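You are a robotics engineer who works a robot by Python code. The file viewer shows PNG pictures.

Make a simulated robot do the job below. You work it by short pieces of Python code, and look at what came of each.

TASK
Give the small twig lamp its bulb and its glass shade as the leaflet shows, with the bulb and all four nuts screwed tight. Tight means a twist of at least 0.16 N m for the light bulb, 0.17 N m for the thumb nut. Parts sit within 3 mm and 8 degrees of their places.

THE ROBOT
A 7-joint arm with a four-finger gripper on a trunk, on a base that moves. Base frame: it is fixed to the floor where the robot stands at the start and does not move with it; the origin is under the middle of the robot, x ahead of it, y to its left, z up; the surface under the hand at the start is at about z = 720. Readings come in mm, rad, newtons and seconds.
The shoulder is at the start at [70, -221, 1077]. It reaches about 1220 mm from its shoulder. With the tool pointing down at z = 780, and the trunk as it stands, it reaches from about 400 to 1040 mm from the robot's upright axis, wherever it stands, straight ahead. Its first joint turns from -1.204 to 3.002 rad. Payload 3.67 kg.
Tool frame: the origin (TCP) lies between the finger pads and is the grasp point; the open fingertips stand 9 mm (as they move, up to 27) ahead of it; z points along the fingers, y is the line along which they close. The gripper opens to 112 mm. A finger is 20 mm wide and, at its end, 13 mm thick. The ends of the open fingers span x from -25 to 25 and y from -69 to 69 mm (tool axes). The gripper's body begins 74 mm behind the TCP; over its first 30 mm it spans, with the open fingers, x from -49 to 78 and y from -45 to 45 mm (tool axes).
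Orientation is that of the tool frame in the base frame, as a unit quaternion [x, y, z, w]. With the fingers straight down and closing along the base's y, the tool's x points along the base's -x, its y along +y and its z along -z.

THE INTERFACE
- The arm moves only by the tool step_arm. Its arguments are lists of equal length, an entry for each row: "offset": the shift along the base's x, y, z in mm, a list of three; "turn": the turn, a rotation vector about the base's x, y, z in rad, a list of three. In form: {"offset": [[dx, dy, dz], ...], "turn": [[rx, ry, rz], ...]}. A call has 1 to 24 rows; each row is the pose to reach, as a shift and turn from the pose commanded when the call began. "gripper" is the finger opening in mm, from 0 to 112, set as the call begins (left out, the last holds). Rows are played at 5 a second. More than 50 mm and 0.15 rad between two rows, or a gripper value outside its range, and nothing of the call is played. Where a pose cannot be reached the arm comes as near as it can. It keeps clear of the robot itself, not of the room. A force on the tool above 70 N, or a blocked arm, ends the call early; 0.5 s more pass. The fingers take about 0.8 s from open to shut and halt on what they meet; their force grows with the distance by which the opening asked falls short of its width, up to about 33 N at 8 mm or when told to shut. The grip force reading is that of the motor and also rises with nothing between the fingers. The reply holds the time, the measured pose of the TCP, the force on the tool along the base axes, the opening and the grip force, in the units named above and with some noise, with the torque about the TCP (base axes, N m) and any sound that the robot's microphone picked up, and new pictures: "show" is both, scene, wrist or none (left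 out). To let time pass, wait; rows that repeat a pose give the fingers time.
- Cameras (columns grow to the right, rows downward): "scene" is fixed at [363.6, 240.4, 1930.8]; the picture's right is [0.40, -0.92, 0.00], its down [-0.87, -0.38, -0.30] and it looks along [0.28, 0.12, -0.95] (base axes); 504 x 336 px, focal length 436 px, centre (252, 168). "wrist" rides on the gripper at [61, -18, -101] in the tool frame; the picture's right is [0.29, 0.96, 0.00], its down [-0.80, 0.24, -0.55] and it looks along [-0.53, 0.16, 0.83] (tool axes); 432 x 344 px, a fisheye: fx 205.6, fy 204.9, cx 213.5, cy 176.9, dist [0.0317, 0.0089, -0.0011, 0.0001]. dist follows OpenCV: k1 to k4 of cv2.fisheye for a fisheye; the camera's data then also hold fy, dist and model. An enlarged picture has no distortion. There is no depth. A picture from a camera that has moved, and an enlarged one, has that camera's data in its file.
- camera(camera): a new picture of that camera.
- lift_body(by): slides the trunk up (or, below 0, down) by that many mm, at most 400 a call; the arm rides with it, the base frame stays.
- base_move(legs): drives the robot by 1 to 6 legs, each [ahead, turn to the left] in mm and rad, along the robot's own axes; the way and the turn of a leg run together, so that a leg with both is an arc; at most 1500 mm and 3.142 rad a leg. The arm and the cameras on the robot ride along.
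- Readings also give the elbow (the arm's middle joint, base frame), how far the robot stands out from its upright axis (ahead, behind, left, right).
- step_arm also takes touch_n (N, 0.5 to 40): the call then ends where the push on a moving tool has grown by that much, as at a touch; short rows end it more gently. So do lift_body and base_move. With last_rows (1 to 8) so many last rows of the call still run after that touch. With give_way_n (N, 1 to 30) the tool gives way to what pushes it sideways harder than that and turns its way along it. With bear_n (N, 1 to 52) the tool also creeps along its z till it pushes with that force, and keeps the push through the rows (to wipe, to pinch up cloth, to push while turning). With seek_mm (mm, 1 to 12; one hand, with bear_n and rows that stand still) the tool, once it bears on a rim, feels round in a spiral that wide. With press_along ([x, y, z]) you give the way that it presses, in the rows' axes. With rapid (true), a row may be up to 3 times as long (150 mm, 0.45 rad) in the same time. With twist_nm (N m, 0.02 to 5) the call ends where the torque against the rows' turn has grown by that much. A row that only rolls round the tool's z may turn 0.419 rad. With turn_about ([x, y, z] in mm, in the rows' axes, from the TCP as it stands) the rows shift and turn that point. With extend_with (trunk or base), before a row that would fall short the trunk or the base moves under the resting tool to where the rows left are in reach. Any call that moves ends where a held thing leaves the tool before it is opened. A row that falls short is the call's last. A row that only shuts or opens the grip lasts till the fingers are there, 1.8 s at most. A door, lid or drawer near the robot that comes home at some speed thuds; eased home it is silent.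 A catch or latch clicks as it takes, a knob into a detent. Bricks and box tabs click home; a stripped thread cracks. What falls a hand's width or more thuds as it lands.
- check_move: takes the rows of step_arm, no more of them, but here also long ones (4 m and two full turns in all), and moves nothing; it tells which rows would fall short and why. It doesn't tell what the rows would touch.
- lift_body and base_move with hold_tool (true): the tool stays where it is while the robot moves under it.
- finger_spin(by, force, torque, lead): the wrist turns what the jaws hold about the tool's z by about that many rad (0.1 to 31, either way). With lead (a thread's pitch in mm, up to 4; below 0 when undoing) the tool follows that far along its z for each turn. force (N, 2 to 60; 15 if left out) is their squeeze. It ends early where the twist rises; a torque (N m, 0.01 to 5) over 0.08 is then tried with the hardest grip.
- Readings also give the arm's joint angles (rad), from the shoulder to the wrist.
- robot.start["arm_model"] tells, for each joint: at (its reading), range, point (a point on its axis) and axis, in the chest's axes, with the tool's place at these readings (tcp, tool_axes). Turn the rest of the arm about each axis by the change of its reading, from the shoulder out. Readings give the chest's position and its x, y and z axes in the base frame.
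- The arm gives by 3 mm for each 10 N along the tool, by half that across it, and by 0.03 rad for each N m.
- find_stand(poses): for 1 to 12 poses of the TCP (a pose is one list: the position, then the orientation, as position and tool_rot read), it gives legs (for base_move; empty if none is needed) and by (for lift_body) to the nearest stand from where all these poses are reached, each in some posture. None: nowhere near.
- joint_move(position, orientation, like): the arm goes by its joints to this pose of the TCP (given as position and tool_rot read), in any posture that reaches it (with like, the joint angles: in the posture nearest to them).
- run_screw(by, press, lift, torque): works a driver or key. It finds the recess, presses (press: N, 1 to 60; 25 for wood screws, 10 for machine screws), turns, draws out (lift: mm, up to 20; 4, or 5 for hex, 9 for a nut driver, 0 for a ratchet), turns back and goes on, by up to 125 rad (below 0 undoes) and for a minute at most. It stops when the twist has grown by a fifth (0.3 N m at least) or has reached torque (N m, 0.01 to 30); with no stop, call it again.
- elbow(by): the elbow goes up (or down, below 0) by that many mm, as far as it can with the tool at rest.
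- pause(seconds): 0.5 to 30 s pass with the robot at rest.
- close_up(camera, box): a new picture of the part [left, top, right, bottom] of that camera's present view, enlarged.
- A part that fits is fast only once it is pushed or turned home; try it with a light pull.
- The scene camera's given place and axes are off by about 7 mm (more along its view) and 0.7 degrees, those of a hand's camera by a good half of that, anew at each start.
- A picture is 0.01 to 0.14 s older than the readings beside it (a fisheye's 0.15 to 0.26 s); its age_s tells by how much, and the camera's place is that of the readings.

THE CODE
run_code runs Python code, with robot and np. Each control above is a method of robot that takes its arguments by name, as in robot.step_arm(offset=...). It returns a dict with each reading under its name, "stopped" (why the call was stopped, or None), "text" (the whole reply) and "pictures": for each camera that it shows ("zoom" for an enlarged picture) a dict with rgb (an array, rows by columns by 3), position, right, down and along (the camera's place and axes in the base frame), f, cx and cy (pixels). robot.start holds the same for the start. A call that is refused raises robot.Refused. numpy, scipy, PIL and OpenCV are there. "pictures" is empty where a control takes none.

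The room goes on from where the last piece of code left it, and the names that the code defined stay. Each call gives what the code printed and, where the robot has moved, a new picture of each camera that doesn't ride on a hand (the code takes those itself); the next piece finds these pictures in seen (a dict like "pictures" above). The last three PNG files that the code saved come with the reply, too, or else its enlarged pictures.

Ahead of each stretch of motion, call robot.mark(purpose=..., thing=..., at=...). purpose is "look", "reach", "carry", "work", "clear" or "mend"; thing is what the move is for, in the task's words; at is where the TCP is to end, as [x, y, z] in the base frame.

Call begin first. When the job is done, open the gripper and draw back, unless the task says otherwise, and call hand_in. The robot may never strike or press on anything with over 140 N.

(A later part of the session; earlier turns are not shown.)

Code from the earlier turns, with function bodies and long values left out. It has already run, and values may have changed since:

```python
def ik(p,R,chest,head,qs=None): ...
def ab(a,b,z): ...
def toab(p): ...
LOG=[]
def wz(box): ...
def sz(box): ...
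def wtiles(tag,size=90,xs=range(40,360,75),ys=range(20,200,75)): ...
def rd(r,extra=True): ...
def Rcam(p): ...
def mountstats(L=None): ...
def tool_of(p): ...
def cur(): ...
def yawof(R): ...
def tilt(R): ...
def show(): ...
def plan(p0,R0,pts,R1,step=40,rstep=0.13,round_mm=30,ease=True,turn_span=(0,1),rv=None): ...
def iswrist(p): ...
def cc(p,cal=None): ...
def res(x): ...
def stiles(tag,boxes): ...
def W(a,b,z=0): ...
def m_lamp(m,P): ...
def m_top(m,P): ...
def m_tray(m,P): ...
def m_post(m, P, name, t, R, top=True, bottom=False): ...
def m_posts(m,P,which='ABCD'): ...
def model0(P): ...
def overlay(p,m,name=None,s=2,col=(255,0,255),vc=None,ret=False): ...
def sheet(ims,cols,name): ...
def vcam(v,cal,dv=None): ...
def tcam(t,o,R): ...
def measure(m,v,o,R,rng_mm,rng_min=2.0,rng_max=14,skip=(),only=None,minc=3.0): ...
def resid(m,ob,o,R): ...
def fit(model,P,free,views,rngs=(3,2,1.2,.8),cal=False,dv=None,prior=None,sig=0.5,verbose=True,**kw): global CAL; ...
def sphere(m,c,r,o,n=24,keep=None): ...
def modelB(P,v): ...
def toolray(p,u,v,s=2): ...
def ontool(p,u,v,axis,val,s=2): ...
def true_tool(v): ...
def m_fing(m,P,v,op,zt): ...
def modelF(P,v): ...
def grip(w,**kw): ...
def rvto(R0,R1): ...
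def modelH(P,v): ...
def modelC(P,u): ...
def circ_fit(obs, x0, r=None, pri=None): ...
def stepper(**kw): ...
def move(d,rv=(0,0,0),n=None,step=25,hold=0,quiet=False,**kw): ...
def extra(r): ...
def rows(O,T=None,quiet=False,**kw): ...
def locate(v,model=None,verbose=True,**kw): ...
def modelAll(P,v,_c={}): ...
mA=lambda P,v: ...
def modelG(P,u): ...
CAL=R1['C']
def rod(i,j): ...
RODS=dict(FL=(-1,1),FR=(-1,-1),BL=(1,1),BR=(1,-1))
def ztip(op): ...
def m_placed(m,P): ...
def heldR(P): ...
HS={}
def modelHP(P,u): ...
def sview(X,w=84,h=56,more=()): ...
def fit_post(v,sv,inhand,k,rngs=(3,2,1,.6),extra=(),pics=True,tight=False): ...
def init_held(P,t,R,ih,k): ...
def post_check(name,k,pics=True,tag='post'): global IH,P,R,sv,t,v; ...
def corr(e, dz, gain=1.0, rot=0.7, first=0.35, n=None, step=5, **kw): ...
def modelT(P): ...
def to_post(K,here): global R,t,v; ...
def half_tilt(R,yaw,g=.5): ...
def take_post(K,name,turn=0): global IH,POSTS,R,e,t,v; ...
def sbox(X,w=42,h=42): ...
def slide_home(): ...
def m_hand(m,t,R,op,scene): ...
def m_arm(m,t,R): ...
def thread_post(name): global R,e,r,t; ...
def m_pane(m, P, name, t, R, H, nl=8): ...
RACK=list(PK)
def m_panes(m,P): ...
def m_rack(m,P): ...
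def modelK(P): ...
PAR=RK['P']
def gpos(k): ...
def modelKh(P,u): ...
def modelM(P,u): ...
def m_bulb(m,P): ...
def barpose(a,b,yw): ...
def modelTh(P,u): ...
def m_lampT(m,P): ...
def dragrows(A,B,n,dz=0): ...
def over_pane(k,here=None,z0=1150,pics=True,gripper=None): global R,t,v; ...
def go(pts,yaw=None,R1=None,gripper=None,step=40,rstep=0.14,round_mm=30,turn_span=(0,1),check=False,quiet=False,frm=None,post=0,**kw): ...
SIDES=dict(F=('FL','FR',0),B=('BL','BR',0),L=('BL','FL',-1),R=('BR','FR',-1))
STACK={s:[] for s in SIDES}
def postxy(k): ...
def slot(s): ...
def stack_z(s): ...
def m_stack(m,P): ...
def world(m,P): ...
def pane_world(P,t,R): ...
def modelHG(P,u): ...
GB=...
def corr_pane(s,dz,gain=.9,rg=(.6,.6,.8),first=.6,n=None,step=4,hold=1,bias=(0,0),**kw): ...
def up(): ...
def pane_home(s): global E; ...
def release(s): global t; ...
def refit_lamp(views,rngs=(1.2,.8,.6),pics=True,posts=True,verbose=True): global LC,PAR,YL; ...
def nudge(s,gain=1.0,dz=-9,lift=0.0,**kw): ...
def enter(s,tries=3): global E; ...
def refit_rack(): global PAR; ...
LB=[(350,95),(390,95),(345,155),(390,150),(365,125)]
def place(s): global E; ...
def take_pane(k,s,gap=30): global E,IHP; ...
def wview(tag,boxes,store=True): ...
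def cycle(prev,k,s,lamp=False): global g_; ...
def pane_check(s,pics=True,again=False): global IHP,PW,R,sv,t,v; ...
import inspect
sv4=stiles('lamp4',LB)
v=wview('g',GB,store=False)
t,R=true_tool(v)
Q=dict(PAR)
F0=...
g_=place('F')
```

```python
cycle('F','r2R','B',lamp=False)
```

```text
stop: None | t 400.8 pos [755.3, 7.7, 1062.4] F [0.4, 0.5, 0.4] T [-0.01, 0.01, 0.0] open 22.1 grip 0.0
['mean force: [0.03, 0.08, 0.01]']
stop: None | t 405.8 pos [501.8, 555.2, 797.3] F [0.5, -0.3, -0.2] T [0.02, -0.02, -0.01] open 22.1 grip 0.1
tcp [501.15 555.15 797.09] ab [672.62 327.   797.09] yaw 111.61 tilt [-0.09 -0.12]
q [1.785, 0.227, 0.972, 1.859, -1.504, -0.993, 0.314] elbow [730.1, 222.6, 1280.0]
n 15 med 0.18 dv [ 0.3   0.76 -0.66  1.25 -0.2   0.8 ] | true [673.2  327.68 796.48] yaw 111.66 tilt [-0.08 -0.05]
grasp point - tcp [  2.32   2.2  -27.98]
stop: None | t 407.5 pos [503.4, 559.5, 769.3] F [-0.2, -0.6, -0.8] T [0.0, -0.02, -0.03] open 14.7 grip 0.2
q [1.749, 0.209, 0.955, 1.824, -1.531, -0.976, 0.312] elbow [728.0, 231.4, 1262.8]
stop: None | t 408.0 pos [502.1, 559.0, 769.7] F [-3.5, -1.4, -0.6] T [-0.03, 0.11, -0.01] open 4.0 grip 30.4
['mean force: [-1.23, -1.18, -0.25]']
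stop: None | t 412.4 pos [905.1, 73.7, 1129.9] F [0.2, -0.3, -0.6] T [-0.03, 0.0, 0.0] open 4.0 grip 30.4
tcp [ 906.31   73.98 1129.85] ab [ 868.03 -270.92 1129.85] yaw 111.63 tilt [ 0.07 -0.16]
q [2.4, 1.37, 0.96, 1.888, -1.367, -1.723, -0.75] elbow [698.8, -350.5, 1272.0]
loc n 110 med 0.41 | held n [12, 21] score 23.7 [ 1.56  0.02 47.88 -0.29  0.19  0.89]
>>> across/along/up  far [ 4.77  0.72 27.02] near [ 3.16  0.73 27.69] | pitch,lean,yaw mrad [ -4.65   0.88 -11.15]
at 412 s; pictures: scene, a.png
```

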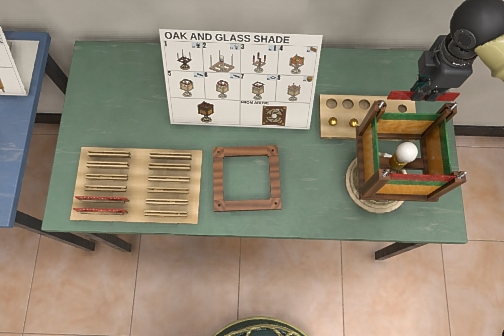

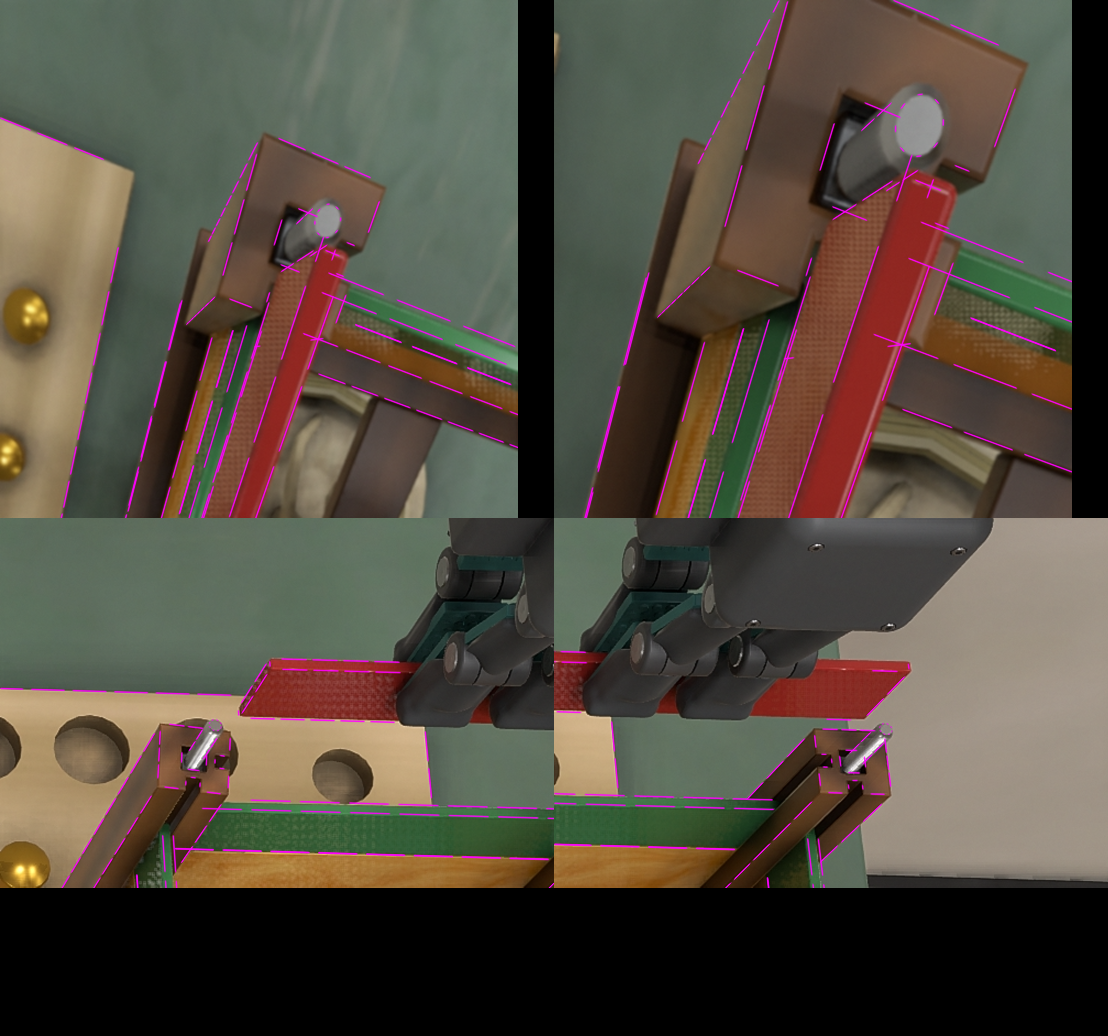

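```python
g_=place('B'); print(g_); print(STACK, RACK)
```

```text
cmd [-2.79 -0.62  0.  ] -16.01579630522724 [2.33 0.   8.92]
stop: None | t 414.2 pos [901.6, 70.3, 1112.8] F [-0.2, -0.3, -1.1] T [-0.02, 0.0, -0.01] open 4.0 grip 30.7
loc n 105 med 0.33 | held n [12, 20] score 22.8 [ 1.58  0.02 47.36 -2.85 -0.69  1.2 ]
>>> across/along/up  far [-0.26  0.3  10.76] near [-0.72  0.3  11.04] | pitch,lean,yaw mrad [-1.95  3.51 -3.14]
cmd [ 0.44 -0.27  0.  ] -7.264007268217483 [ 0.   -0.    2.51]
stop: None | t 415.1 pos [901.8, 70.6, 1105.4] F [-0.2, -0.2, 0.3] T [0.0, 0.02, -0.04] open 4.0 grip 30.4
loc n 90 med 0.18 | held n [11, 21] score 19.9 [ 1.49 -0.07 47.08 -1.86  1.72  1.24]
>>> across/along/up  far [-0.76 -0.5   4.73] near [-0.91 -0.5   5.17] | pitch,lean,yaw mrad [-3.09  2.21 -1.03]
cmd [0.71 0.42 0.  ] 0
stop: stopped in row 8: the force on the tool changed by as much as was asked; the commanded pose now lies on the row's line, as far along as the tool got | t 417.2 pos [899.9, 71.7, 1099.3] F [0.4, 0.4, 0.1] T [0.02, 0.01, -0.02] open 4.0 grip 30.3
["stopped in row 8: the force on the tool changed by as much as was asked; the commanded pose now lies on the row's line, as far along as the tool got"]
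loc n 102 med 0.37 | held n [12, 18] score 23.7 [ 1.53 -0.01 47.23 -3.16  0.01  1.09]
>>> across/along/up  far [-0.68  1.33 -1.46] near [-1.07  1.33 -1.02] | pitch,lean,yaw mrad [-3.03  4.58 -2.71]
cmd [ 0.88 -1.33  0.  ] 0
stop: None | t 419.2 pos [903.2, 68.9, 1091.6] F [0.2, -1.0, -0.1] T [-0.01, -0.01, 0.01] open 4.0 grip 30.5
loc n 94 med 0.38 | held n [10, 15] score 17.8 [ 1.65 -0.   47.74  0.52 -0.65  0.79]
>>> across/along/up  far [ 0.34 -0.81 -9.62] near [ 0.01 -0.81 -9.32] | pitch,lean,yaw mrad [-2.12  0.85 -2.35]
stop: stopped in row 9: the force on the tool changed by as much as was asked; the commanded pose now lies on the row's line, as far along as the tool got | t 421.8 pos [901.8, 69.6, 1064.3] F [0.3, -0.8, -0.7] T [0.01, -0.01, -0.01] open 4.0 grip 30.7
["stopped in row 9: the force on the tool changed by as much as was asked; the commanded pose now lies on the row's line, as far along as the tool got"]
q [2.356, 1.403, 0.899, 1.93, -1.424, -1.632, -0.754] [695.1, -363.2, 1251.4]
loc n 90 med 0.3 | held n [8, 9] score 14.0 [ 1.56 -0.01 47.05 -2.93 -0.59  1.14]
>>> across/along/up  far [  0.23  -0.85 -36.37] near [ -0.13  -0.85 -36.21] | pitch,lean,yaw mrad [-1.1   4.01 -2.49]
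gap under the pane [np.float64(-1.87), np.float64(-1.71)]
-1.71
{'F': ['a', 'g', 'r'], 'B': ['a', 'g'], 'L': ['a', 'g'], 'R': ['a', 'g']} ['r1L', 'r2L']
at 422 s; pictures: scene, a.png
```

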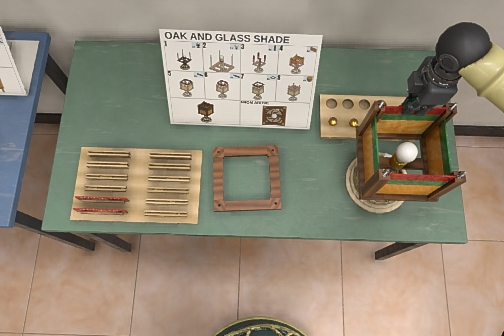

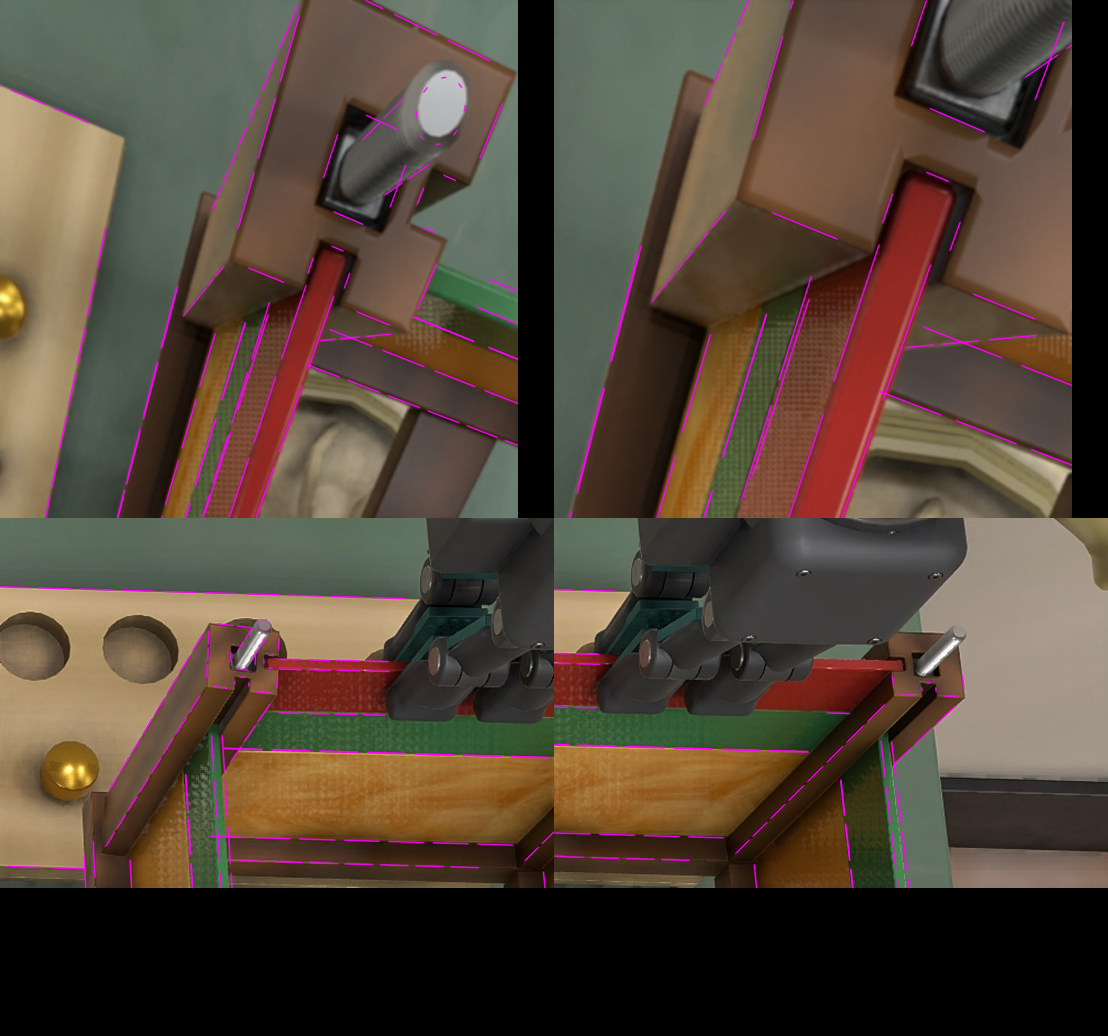

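```python
cycle('B','r1L','L',lamp=True)
```

```text
stop: None | t 422.4 pos [901.4, 70.0, 1064.1] F [0.6, -0.7, -0.3] T [0.02, -0.02, 0.01] open 22.3 grip 0.1
['mean force: [0.16, 0.23, 0.1]']
stop: None | t 428.2 pos [467.6, 739.8, 802.4] F [-0.3, -0.6, -0.4] T [-0.01, 0.01, -0.03] open 22.3 grip 0.0
tcp [467.89 740.66 802.17] ab [711.27 511.45 802.17] yaw 111.67 tilt [0.25 0.02]
q [1.71, -0.07, 1.037, 1.375, -1.306, -1.079, 0.108] elbow [634.0, 342.6, 1243.8]
n 23 med 0.37 dv [ 0.4   0.05 -0.66  0.26 -1.5   0.96] | true [711.76 511.3  801.47] yaw 111.72 tilt [0.33 0.03]
grasp point - tcp [ -1.05  -1.58 -32.97]
n [225] med [0.22]
La=784.13(0.06), Lb=-272.97(0.06), Lyaw=-6.19(0.61), FLda=-0.33(0.13), FLdb=-0.01(0.12), FLdy=20.62(7.22), FRda=0.06(0.12), FRdb=-0.25(0.14), FRdy=62.76(7.20), BLda=0.05(0.16), BLdb=-0.14(0.12), BLdy=-108.04(7.55), BRda=0.24(0.15), BRdb=-0.01(0.14), BRdy=5.94(9.82)
stop: None | t 430.0 pos [467.4, 736.6, 765.9] F [0.9, -0.1, -0.4] T [-0.01, -0.02, -0.03] open 14.9 grip 0.0
q [1.679, -0.086, 0.998, 1.358, -1.318, -1.038, 0.11] elbow [632.2, 349.8, 1223.7]
stop: None | t 430.6 pos [467.5, 736.7, 765.7] F [0.1, -0.4, -0.2] T [0.01, 0.03, 0.02] open 4.1 grip 30.7
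['mean force: [-0.22, 0.07, 0.19]']
stop: None | t 435.7 pos [796.7, 117.0, 1127.6] F [0.1, -0.3, -0.6] T [-0.01, 0.05, -0.02] open 4.1 grip 30.2
tcp [ 796.07  118.79 1128.33] ab [ 782.6  -188.07 1128.33] yaw 21.45 tilt [0.05 0.08]
q [2.717, 1.278, 0.627, 2.117, -1.25, -1.585, 1.037] elbow [684.8, -351.9, 1331.0]
loc n 93 med 0.26 | held n [13, 19] score 22.6 [-0.7   0.18 44.45  2.25  3.92  0.91]
>>> across/along/up  far [-2.7  -1.62 29.57] near [-4.07 -1.61 30.23] | pitch,lean,yaw mrad [-4.55 -0.62 -9.49]
at 436 s; pictures: scene, a.png
```

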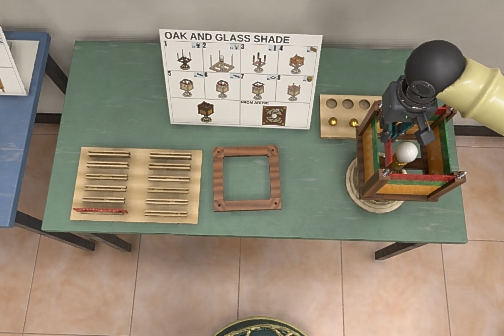

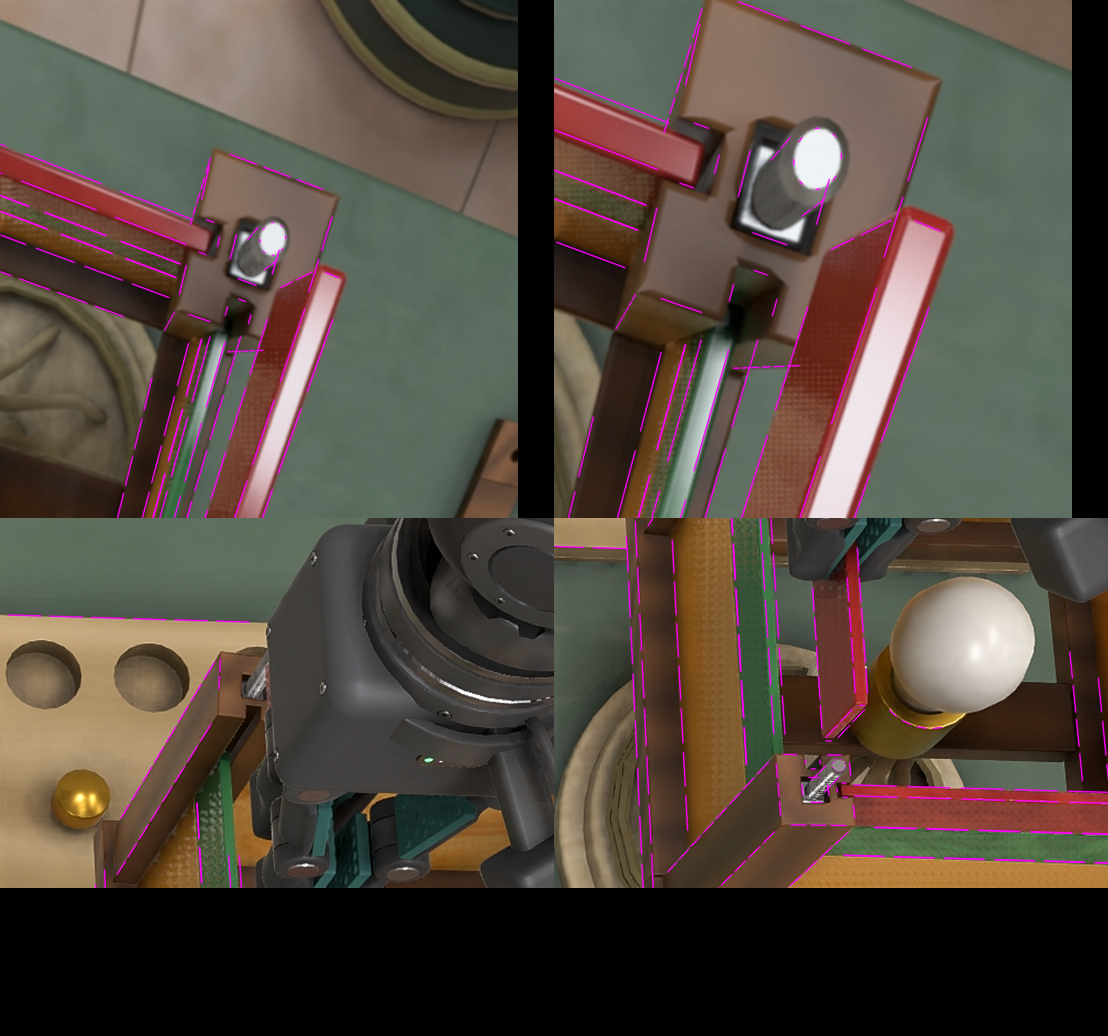

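```python
g_=place('L'); print(g_); print(STACK, RACK)
```

```text
cmd [2.38 1.03 0.  ] -18.574159109239872 [2.28 0.   7.59]
stop: None | t 436.9 pos [798.4, 114.8, 1109.5] F [-0.4, -0.3, -1.0] T [-0.01, 0.02, -0.01] open 4.1 grip 30.3
loc n 83 med 0.4 | held n [12, 16] score 19.4 [-0.8   0.05 43.52  0.91  5.15  0.75]
>>> across/along/up  far [-0.78  0.29 11.52] near [-0.86  0.3  12.44] | pitch,lean,yaw mrad [-6.39  1.17 -0.51]
cmd [ 0.74 -0.27  0.  ] -8.02086218265913 [ 0. -0.  0.]
stop: None | t 437.8 pos [800.5, 113.1, 1100.6] F [0.6, -0.3, -0.9] T [0.0, 0.0, -0.02] open 4.1 grip 30.1
loc n 74 med 0.43 | held n [13, 18] score 19.7 [-0.68 -0.   44.58  6.3   4.17  0.52]
>>> across/along/up  far [0.79 0.41 3.04] near [0.73 0.41 3.8 ] | pitch,lean,yaw mrad [-5.31 -4.55 -0.4 ]
cmd [-0.65 -0.35  0.  ] 0
stop: stopped in row 9: the force on the tool changed by as much as was asked; the commanded pose now lies on the row's line, as far along as the tool got | t 440.1 pos [799.7, 115.6, 1094.2] F [0.1, -1.1, 0.7] T [-0.05, 0.02, 0.05] open 4.1 grip 30.9
["stopped in row 9: the force on the tool changed by as much as was asked; the commanded pose now lies on the row's line, as far along as the tool got"]
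loc n 68 med 0.45 | held n [12, 17] score 18.6 [-0.66 -0.04 43.23  1.47  6.57  0.64]
>>> across/along/up  far [-1.44  0.87 -1.7 ] near [-1.3   0.87 -0.6 ] | pitch,lean,yaw mrad [-7.61  0.24  0.96]
cmd [ 1.37 -0.87  0.  ] 0
stop: None | t 442.1 pos [797.7, 114.1, 1087.5] F [1.2, 0.9, -0.5] T [-0.01, -0.04, 0.0] open 4.1 grip 30.7
loc n 64 med 0.53 | held n [12, 13] score 17.2 [-0.72 -0.03 42.98  0.73  6.29  0.77]
>>> across/along/up  far [-0.14 -1.08 -9.49] near [-0.03 -1.08 -8.85] | pitch,lean,yaw mrad [-4.46  1.19  0.75]
stop: stopped in row 9: the force on the tool changed by as much as was asked; the commanded pose now lies on the row's line, as far along as the tool got | t 444.5 pos [799.0, 114.7, 1061.2] F [-1.1, 0.1, 0.3] T [-0.04, -0.02, -0.01] open 4.1 grip 30.0
["stopped in row 9: the force on the tool changed by as much as was asked; the commanded pose now lies on the row's line, as far along as the tool got"]
q [2.642, 1.316, 0.579, 2.15, -1.346, -1.503, 1.033] [686.8, -352.9, 1306.2]
loc n 55 med 1.37 | held n [4, 8] score 9.3 [-0.7   0.1  44.35  2.93  3.99  0.9 ]
>>> across/along/up  far [ -0.16  -0.2  -36.55] near [  0.01  -0.19 -34.78] | pitch,lean,yaw mrad [-12.36   3.38   1.15]
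gap under the pane [np.float64(-2.05), np.float64(-0.28)]
-0.28
{'F': ['a', 'g', 'r'], 'B': ['a', 'g', 'r'], 'L': ['a', 'g'], 'R': ['a', 'g']} ['r2L']
at 444 s; pictures: scene, a.png
```

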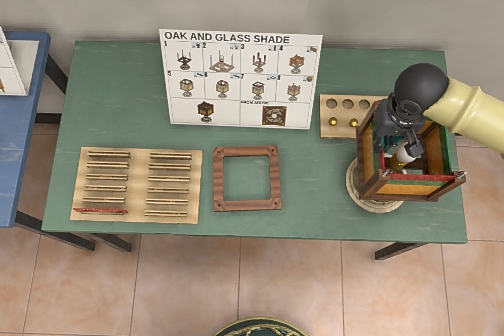

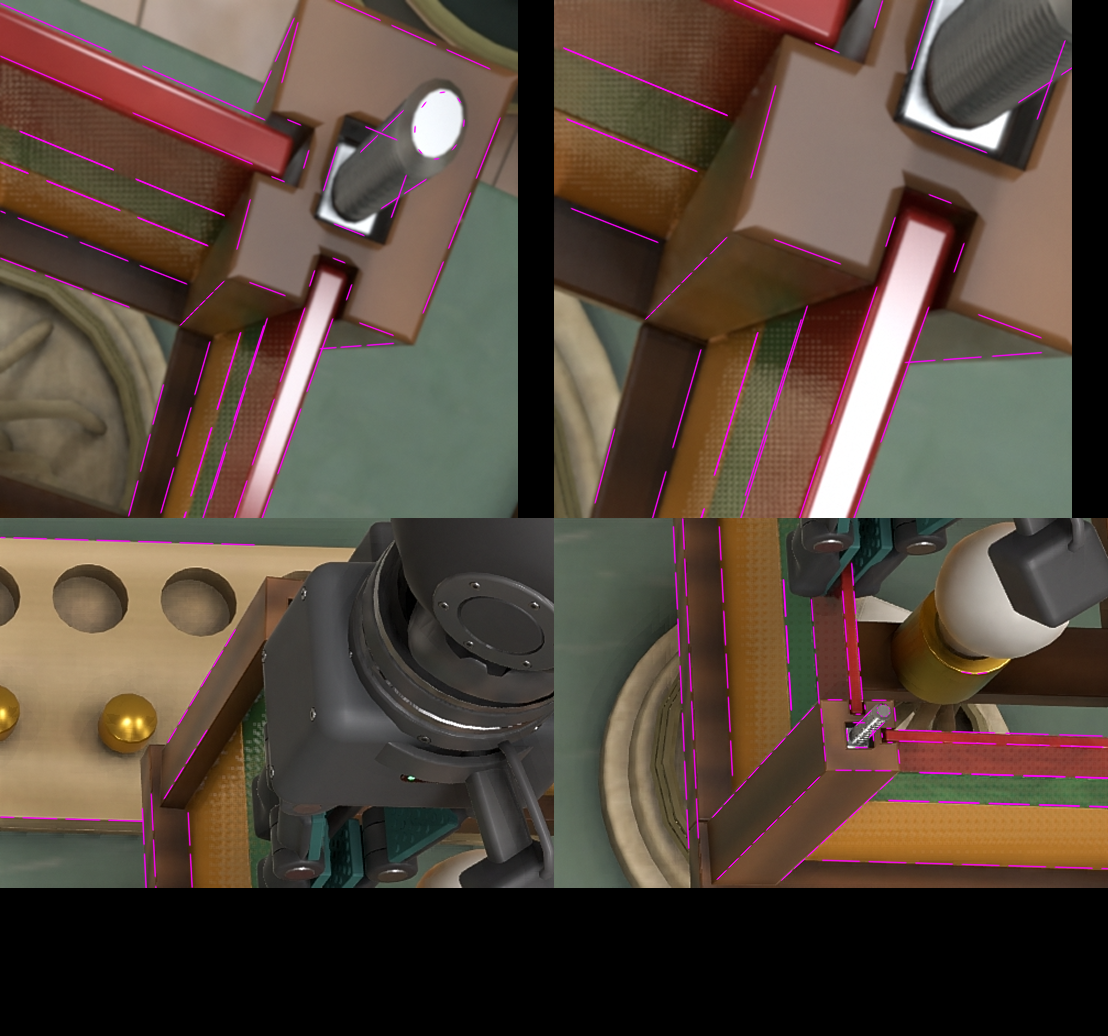

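```python
cycle('L','r2L','R',lamp=True)
```

```text
stop: None | t 445.1 pos [798.9, 114.4, 1061.2] F [-0.1, 0.3, -1.2] T [0.0, 0.0, 0.01] open 22.2 grip 0.1
['mean force: [0.09, -0.17, 0.5]']
stop: None | t 450.3 pos [433.5, 725.5, 799.6] F [-1.0, 0.0, -0.1] T [0.0, 0.02, -0.04] open 22.2 grip 0.1
tcp [434.48 724.85 799.37] ab [674.38 509.31 799.37] yaw 111.42 tilt [0.35 0.08]
q [1.726, -0.089, 1.025, 1.442, -1.319, -1.051, 0.192] elbow [626.1, 350.9, 1253.3]
n 18 med 0.37 dv [-0.74  1.7  -0.51  1.11  0.43  0.53] | true [674.29 511.27 798.93] yaw 111.45 tilt [0.32 0.15]
grasp point - tcp [  2.42  -1.32 -30.43]
n [220] med [0.21]
La=784.13(0.06), Lb=-272.95(0.06), Lyaw=-6.24(0.61), FLda=-0.36(0.13), FLdb=0.06(0.12), FLdy=27.98(7.25), FRda=0.03(0.12), FRdb=-0.23(0.13), FRdy=56.96(7.02), BLda=0.06(0.15), BLdb=-0.12(0.12), BLdy=-90.97(7.45), BRda=0.22(0.15), BRdb=0.06(0.14), BRdy=8.97(9.80)
stop: None | t 452.0 pos [436.7, 722.8, 768.0] F [-1.7, 0.6, -0.8] T [0.03, 0.02, -0.03] open 14.8 grip 0.1
q [1.695, -0.101, 0.991, 1.419, -1.332, -1.018, 0.18] elbow [621.3, 356.4, 1239.9]
stop: None | t 452.7 pos [436.4, 722.8, 767.9] F [-1.7, 0.3, 0.3] T [0.02, 0.03, 0.01] open 3.8 grip 30.2
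['mean force: [-1.0, -0.79, 0.44]']
stop: None | t 458.4 pos [855.2, -29.8, 1131.5] F [0.4, 1.1, -0.1] T [-0.03, -0.01, 0.0] open 3.8 grip 30.0
tcp [ 855.98  -29.97 1132.16] ab [ 782.42 -348.44 1132.16] yaw 21.73 tilt [ 0.11 -0.09]
q [2.683, 1.641, 0.846, 2.039, -1.45, -1.943, 0.782] elbow [644.8, -422.6, 1177.1]
loc n 101 med 0.64 | held n [13, 20] score 22.3 [-1.58  0.17 46.04  2.05  0.63  0.75]
>>> across/along/up  far [-5.39 -0.73 31.83] near [-4.71 -0.72 32.13] | pitch,lean,yaw mrad [-2.09 -2.05  4.74]
at 458 s; pictures: scene, a.png
```

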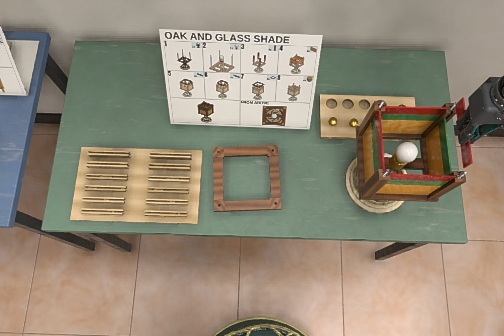

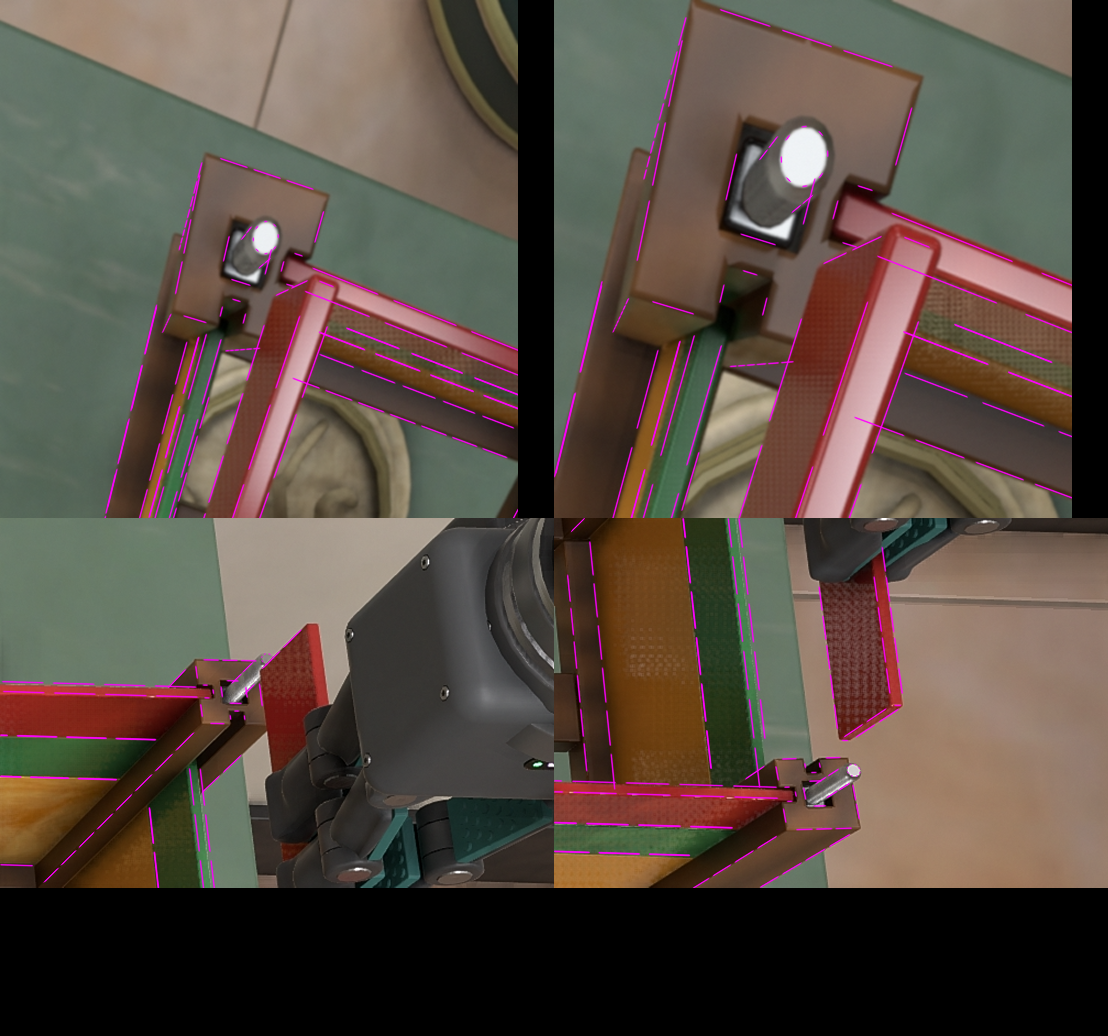

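```python
g_=place('R'); print(g_); print(STACK, RACK)
```

```text
cmd [3.53 0.51 0.  ] -20.832700627653367 [ 0.    0.   -3.79]
stop: None | t 460.0 pos [860.5, -36.3, 1108.8] F [0.1, 0.0, -0.5] T [0.0, -0.03, -0.01] open 3.8 grip 29.8
loc n 79 med 0.53 | held n [11, 6] score 5.6 [-1.55 -0.11 46.67  3.94 -0.2  -1.14]
>>> across/along/up  far [1.18 2.   7.42] near [0.93 2.   7.88] | pitch,lean,yaw mrad [-3.2  -1.06 -1.75]
cmd [-0.95 -1.8   0.  ] -3.917105833328833 [0. 0. 0.]
stop: None | t 460.8 pos [857.6, -37.4, 1104.8] F [-0.7, 0.7, -1.3] T [0.0, -0.01, 0.01] open 3.8 grip 30.4
loc n 76 med 0.58 | held n [14, 19] score 14.8 [-1.54 -0.07 45.64 -2.47  2.81 -0.58]
>>> across/along/up  far [1.22 0.44 6.11] near [1.34 0.44 7.31] | pitch,lean,yaw mrad [-8.33  5.58  0.83]
cmd [-1.09 -0.37  0.  ] 0
stop: None | t 463.6 pos [856.9, -35.1, 1090.4] F [-0.5, -1.3, 0.6] T [-0.02, 0.01, 0.01] open 3.8 grip 30.1
loc n 64 med 0.62 | held n [12, 13] score 10.4 [-1.58 -0.07 45.8  -2.36  1.16 -0.33]
>>> across/along/up  far [-0.54 -0.15 -8.67] near [-0.54 -0.15 -7.92] | pitch,lean,yaw mrad [-5.2   4.2   0.02]
stop: stopped in row 9: the force on the tool changed by as much as was asked; the commanded pose now lies on the row's line, as far along as the tool got | t 466.0 pos [857.3, -35.7, 1063.3] F [-0.2, 0.0, -0.6] T [0.01, 0.02, -0.03] open 3.8 grip 30.4
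["stopped in row 9: the force on the tool changed by as much as was asked; the commanded pose now lies on the row's line, as far along as the tool got"]
q [2.623, 1.707, 0.799, 2.068, -1.541, -1.871, 0.763] [630.4, -435.4, 1145.8]
loc n 67 med 0.76 | held n [8, 9] score 8.7 [-1.58 -0.07 45.34 -0.54  1.38  0.63]
>>> across/along/up  far [ -0.22  -0.6  -35.55] near [ -0.28  -0.59 -34.78] | pitch,lean,yaw mrad [-5.33  2.63 -0.42]
gap under the pane [np.float64(-1.05), np.float64(-0.28)]
-0.28
{'F': ['a', 'g', 'r'], 'B': ['a', 'g', 'r'], 'L': ['a', 'g', 'r'], 'R': ['a', 'g']} []
at 466 s; pictures: scene, a.png
```

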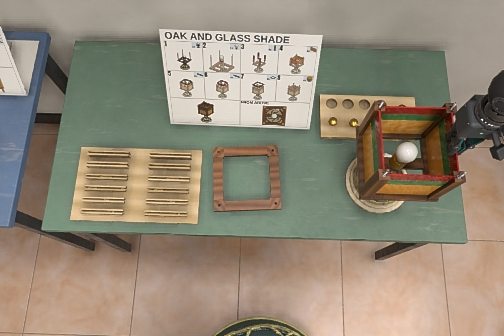

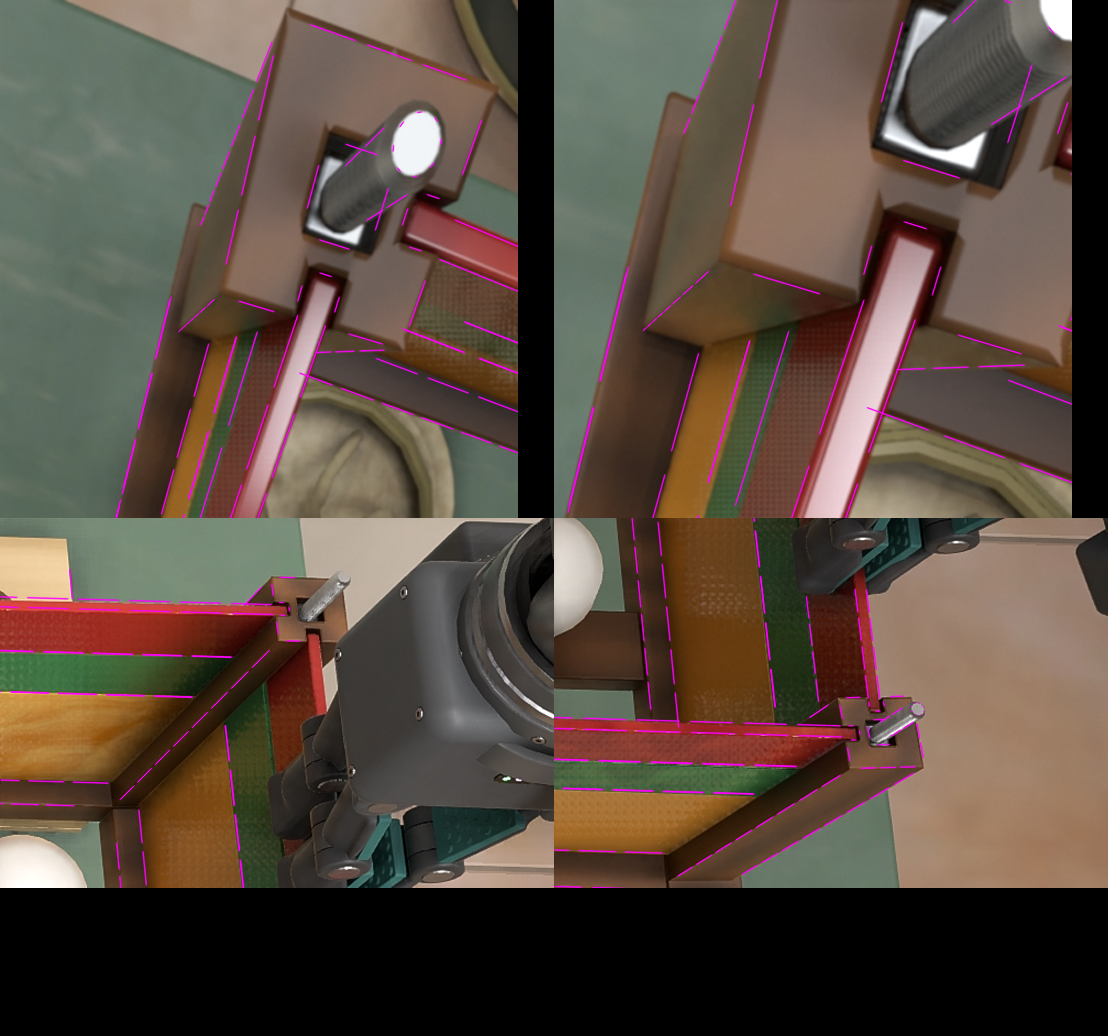

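```python
A=robot.close_up(camera='scene',box=[238,68,322,132])['pictures']['zoom']
B=robot.close_up(camera='scene',box=[200,138,296,218])['pictures']['zoom']
C=robot.close_up(camera='scene',box=[314,88,398,144])['pictures']['zoom']
from PIL import Image
for p,n in((A,'a.png'),(B,'b.png'),(C,'c.png')):
    im=Image.fromarray(p['rgb']);im.resize((im.width*2,im.height*2),Image.LANCZOS).save(n)
```

```text
at 466 s; pictures: a.png, b.png, c.png
```

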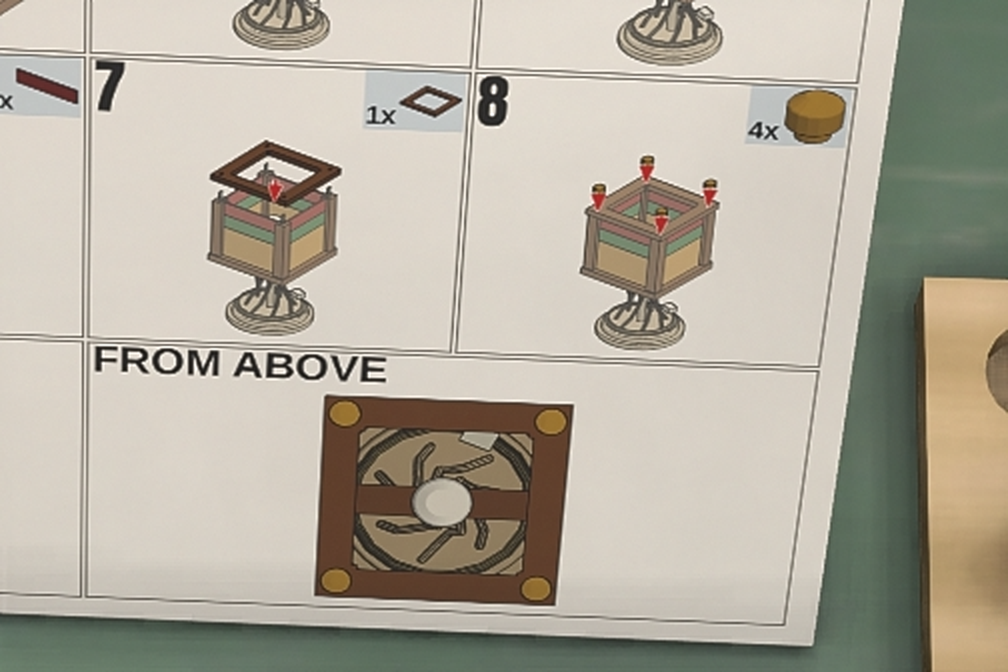

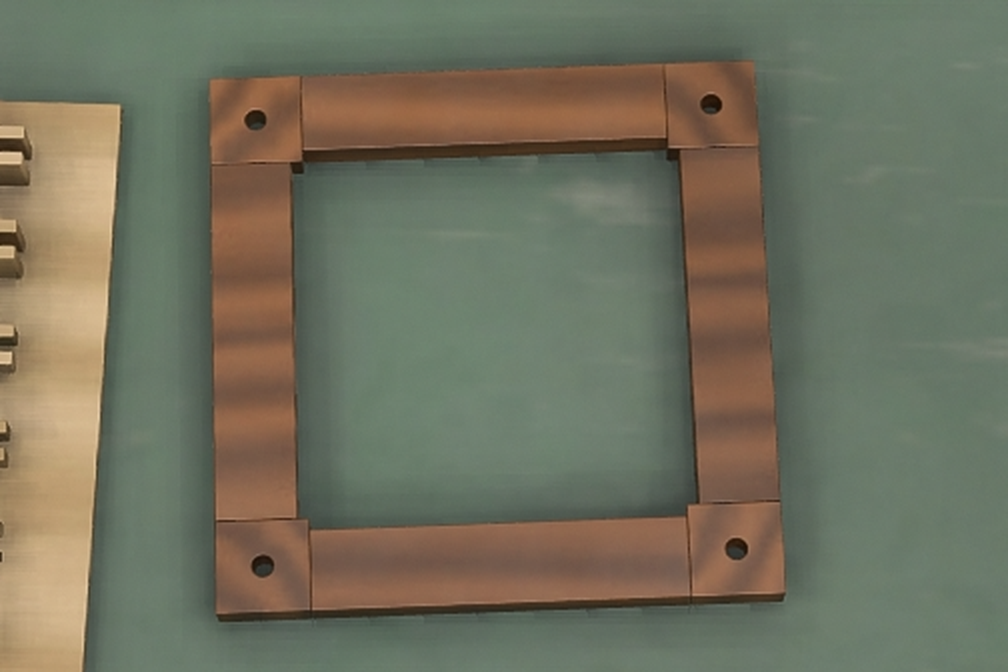

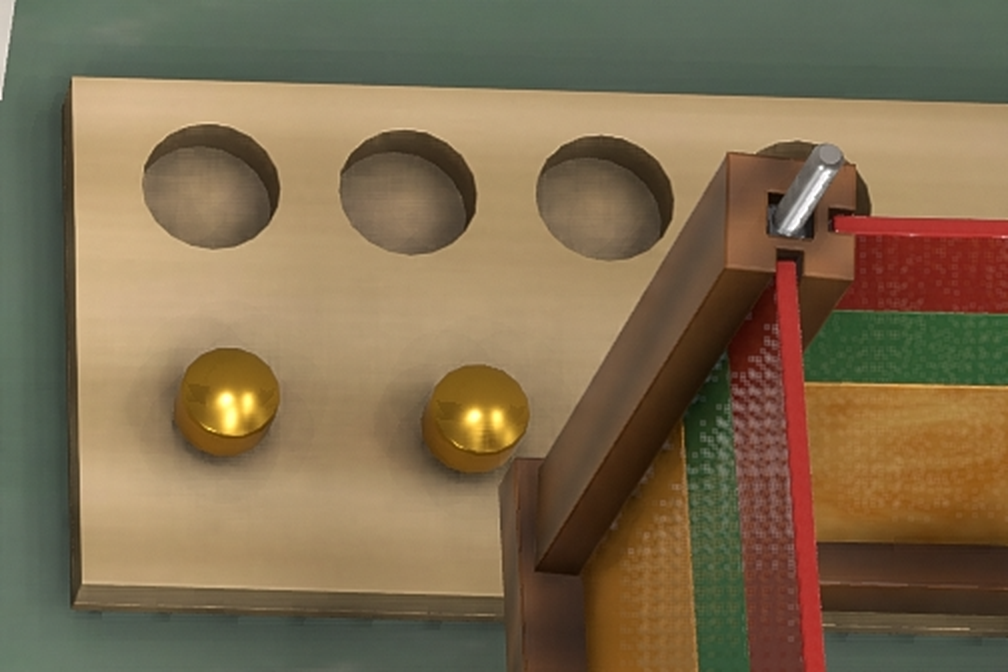

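```python
import types
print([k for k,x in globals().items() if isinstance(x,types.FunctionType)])
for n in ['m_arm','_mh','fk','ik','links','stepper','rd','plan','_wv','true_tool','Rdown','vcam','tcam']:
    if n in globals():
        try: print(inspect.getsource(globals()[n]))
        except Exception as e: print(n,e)
print(robot.start['arm_model'])
r=LOG[-1][0];print(r['text'])
t_,R_=cur();print(toab(t_),[toab(R_[:,i]) for i in range(3)])
```

```text
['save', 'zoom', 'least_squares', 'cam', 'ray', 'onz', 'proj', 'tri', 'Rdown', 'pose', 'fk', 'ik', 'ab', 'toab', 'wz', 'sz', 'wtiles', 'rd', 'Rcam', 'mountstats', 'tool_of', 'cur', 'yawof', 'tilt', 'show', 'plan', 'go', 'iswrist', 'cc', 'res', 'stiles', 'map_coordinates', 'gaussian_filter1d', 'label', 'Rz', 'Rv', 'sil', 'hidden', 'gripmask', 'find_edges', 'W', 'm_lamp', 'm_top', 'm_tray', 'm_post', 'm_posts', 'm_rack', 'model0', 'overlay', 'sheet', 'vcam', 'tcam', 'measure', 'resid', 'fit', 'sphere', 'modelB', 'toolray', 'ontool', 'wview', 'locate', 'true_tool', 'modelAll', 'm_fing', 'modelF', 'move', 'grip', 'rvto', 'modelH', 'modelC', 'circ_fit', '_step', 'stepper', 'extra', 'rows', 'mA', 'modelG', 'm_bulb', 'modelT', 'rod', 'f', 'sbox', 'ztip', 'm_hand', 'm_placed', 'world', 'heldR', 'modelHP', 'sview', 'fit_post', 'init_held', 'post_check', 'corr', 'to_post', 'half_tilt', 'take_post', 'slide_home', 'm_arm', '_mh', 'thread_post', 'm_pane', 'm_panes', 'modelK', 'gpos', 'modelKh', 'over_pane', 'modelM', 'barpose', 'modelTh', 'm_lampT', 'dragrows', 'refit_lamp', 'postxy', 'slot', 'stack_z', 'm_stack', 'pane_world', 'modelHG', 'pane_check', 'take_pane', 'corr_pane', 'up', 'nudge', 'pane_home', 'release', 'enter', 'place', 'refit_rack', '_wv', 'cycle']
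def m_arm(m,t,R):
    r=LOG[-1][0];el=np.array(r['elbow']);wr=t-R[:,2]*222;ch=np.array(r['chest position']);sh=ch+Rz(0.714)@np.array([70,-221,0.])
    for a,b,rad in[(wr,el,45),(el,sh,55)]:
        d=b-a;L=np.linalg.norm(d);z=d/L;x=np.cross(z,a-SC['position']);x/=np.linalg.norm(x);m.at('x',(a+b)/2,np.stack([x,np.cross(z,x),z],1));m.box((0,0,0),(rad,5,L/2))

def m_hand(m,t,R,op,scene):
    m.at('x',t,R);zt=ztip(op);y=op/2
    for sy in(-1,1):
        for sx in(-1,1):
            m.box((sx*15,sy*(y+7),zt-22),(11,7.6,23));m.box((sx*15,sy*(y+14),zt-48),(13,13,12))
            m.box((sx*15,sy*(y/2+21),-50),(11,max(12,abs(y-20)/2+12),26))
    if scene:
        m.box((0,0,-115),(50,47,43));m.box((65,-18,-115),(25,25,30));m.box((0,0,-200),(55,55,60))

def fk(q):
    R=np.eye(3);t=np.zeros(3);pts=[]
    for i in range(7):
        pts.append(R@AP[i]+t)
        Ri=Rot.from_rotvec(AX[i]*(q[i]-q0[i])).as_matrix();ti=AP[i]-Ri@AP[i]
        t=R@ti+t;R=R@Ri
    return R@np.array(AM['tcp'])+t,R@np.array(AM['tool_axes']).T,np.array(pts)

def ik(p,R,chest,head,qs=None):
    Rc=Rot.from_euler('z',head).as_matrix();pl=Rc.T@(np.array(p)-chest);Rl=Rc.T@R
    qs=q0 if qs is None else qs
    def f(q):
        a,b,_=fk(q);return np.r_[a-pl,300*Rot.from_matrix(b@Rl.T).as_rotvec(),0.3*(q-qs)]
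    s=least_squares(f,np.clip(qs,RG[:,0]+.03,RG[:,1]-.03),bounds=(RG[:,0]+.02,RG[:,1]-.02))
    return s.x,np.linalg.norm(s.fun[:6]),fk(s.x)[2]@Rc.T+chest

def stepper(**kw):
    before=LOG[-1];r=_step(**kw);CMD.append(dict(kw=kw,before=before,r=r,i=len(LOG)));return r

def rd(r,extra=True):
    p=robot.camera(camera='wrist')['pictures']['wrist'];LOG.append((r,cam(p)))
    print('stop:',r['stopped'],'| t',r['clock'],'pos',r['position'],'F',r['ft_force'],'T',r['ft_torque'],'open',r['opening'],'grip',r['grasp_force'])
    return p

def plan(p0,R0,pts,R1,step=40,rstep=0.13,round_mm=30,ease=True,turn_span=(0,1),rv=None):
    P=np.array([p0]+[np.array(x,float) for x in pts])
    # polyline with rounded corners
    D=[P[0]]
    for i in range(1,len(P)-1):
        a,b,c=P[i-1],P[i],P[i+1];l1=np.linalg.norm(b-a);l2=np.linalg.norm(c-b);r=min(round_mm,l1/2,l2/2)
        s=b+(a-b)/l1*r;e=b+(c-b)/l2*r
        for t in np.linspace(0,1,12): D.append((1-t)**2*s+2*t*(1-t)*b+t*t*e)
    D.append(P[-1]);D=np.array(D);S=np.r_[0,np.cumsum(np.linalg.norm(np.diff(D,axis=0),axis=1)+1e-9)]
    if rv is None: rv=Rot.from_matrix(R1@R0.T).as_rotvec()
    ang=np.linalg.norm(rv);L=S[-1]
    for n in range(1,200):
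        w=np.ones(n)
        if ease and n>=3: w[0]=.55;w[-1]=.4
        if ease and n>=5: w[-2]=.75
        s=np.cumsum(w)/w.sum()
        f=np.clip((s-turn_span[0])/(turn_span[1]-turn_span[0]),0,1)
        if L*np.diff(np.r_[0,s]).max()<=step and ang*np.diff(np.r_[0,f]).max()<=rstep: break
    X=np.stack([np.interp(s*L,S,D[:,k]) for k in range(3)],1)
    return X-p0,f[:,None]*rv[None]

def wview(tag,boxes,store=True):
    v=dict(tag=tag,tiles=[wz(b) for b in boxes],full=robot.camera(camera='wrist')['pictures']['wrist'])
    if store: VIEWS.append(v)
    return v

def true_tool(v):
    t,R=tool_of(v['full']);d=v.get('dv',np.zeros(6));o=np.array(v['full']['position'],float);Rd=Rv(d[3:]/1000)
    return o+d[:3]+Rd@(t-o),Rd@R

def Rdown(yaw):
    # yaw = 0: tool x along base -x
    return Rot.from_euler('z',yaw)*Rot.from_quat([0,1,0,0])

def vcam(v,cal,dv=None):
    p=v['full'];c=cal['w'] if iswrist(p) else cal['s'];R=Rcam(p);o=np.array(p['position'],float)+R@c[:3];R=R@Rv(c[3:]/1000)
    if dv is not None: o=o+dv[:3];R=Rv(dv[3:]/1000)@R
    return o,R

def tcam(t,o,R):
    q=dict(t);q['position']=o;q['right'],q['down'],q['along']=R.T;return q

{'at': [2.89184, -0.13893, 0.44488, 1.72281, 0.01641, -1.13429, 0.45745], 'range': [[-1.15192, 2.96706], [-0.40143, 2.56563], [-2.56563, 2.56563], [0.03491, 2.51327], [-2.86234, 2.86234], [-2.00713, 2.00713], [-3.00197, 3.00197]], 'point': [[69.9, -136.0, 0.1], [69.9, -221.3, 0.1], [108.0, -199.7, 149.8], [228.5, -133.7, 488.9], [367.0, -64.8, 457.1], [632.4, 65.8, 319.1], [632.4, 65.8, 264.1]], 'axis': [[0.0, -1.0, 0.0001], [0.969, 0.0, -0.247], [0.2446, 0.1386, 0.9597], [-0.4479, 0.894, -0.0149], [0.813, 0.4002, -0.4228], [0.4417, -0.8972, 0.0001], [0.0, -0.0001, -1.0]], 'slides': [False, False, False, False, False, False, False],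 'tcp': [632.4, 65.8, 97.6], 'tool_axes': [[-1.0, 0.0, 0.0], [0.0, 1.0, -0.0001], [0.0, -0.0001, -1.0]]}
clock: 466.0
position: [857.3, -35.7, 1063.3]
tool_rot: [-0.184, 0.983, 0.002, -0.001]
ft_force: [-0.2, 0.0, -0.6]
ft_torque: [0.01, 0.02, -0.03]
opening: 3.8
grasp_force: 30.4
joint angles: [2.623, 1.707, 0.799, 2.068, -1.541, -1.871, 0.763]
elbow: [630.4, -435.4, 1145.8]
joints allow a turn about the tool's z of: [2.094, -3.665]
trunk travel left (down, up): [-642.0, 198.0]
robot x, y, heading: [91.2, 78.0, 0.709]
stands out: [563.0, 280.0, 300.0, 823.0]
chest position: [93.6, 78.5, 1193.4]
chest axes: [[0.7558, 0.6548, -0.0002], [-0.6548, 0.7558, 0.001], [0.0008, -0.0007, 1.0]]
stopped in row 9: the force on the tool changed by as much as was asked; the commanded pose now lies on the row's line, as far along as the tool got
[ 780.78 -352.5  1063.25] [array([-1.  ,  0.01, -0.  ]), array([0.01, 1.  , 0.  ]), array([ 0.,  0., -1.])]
at 466 s; pictures: none, as the robot has not moved
```

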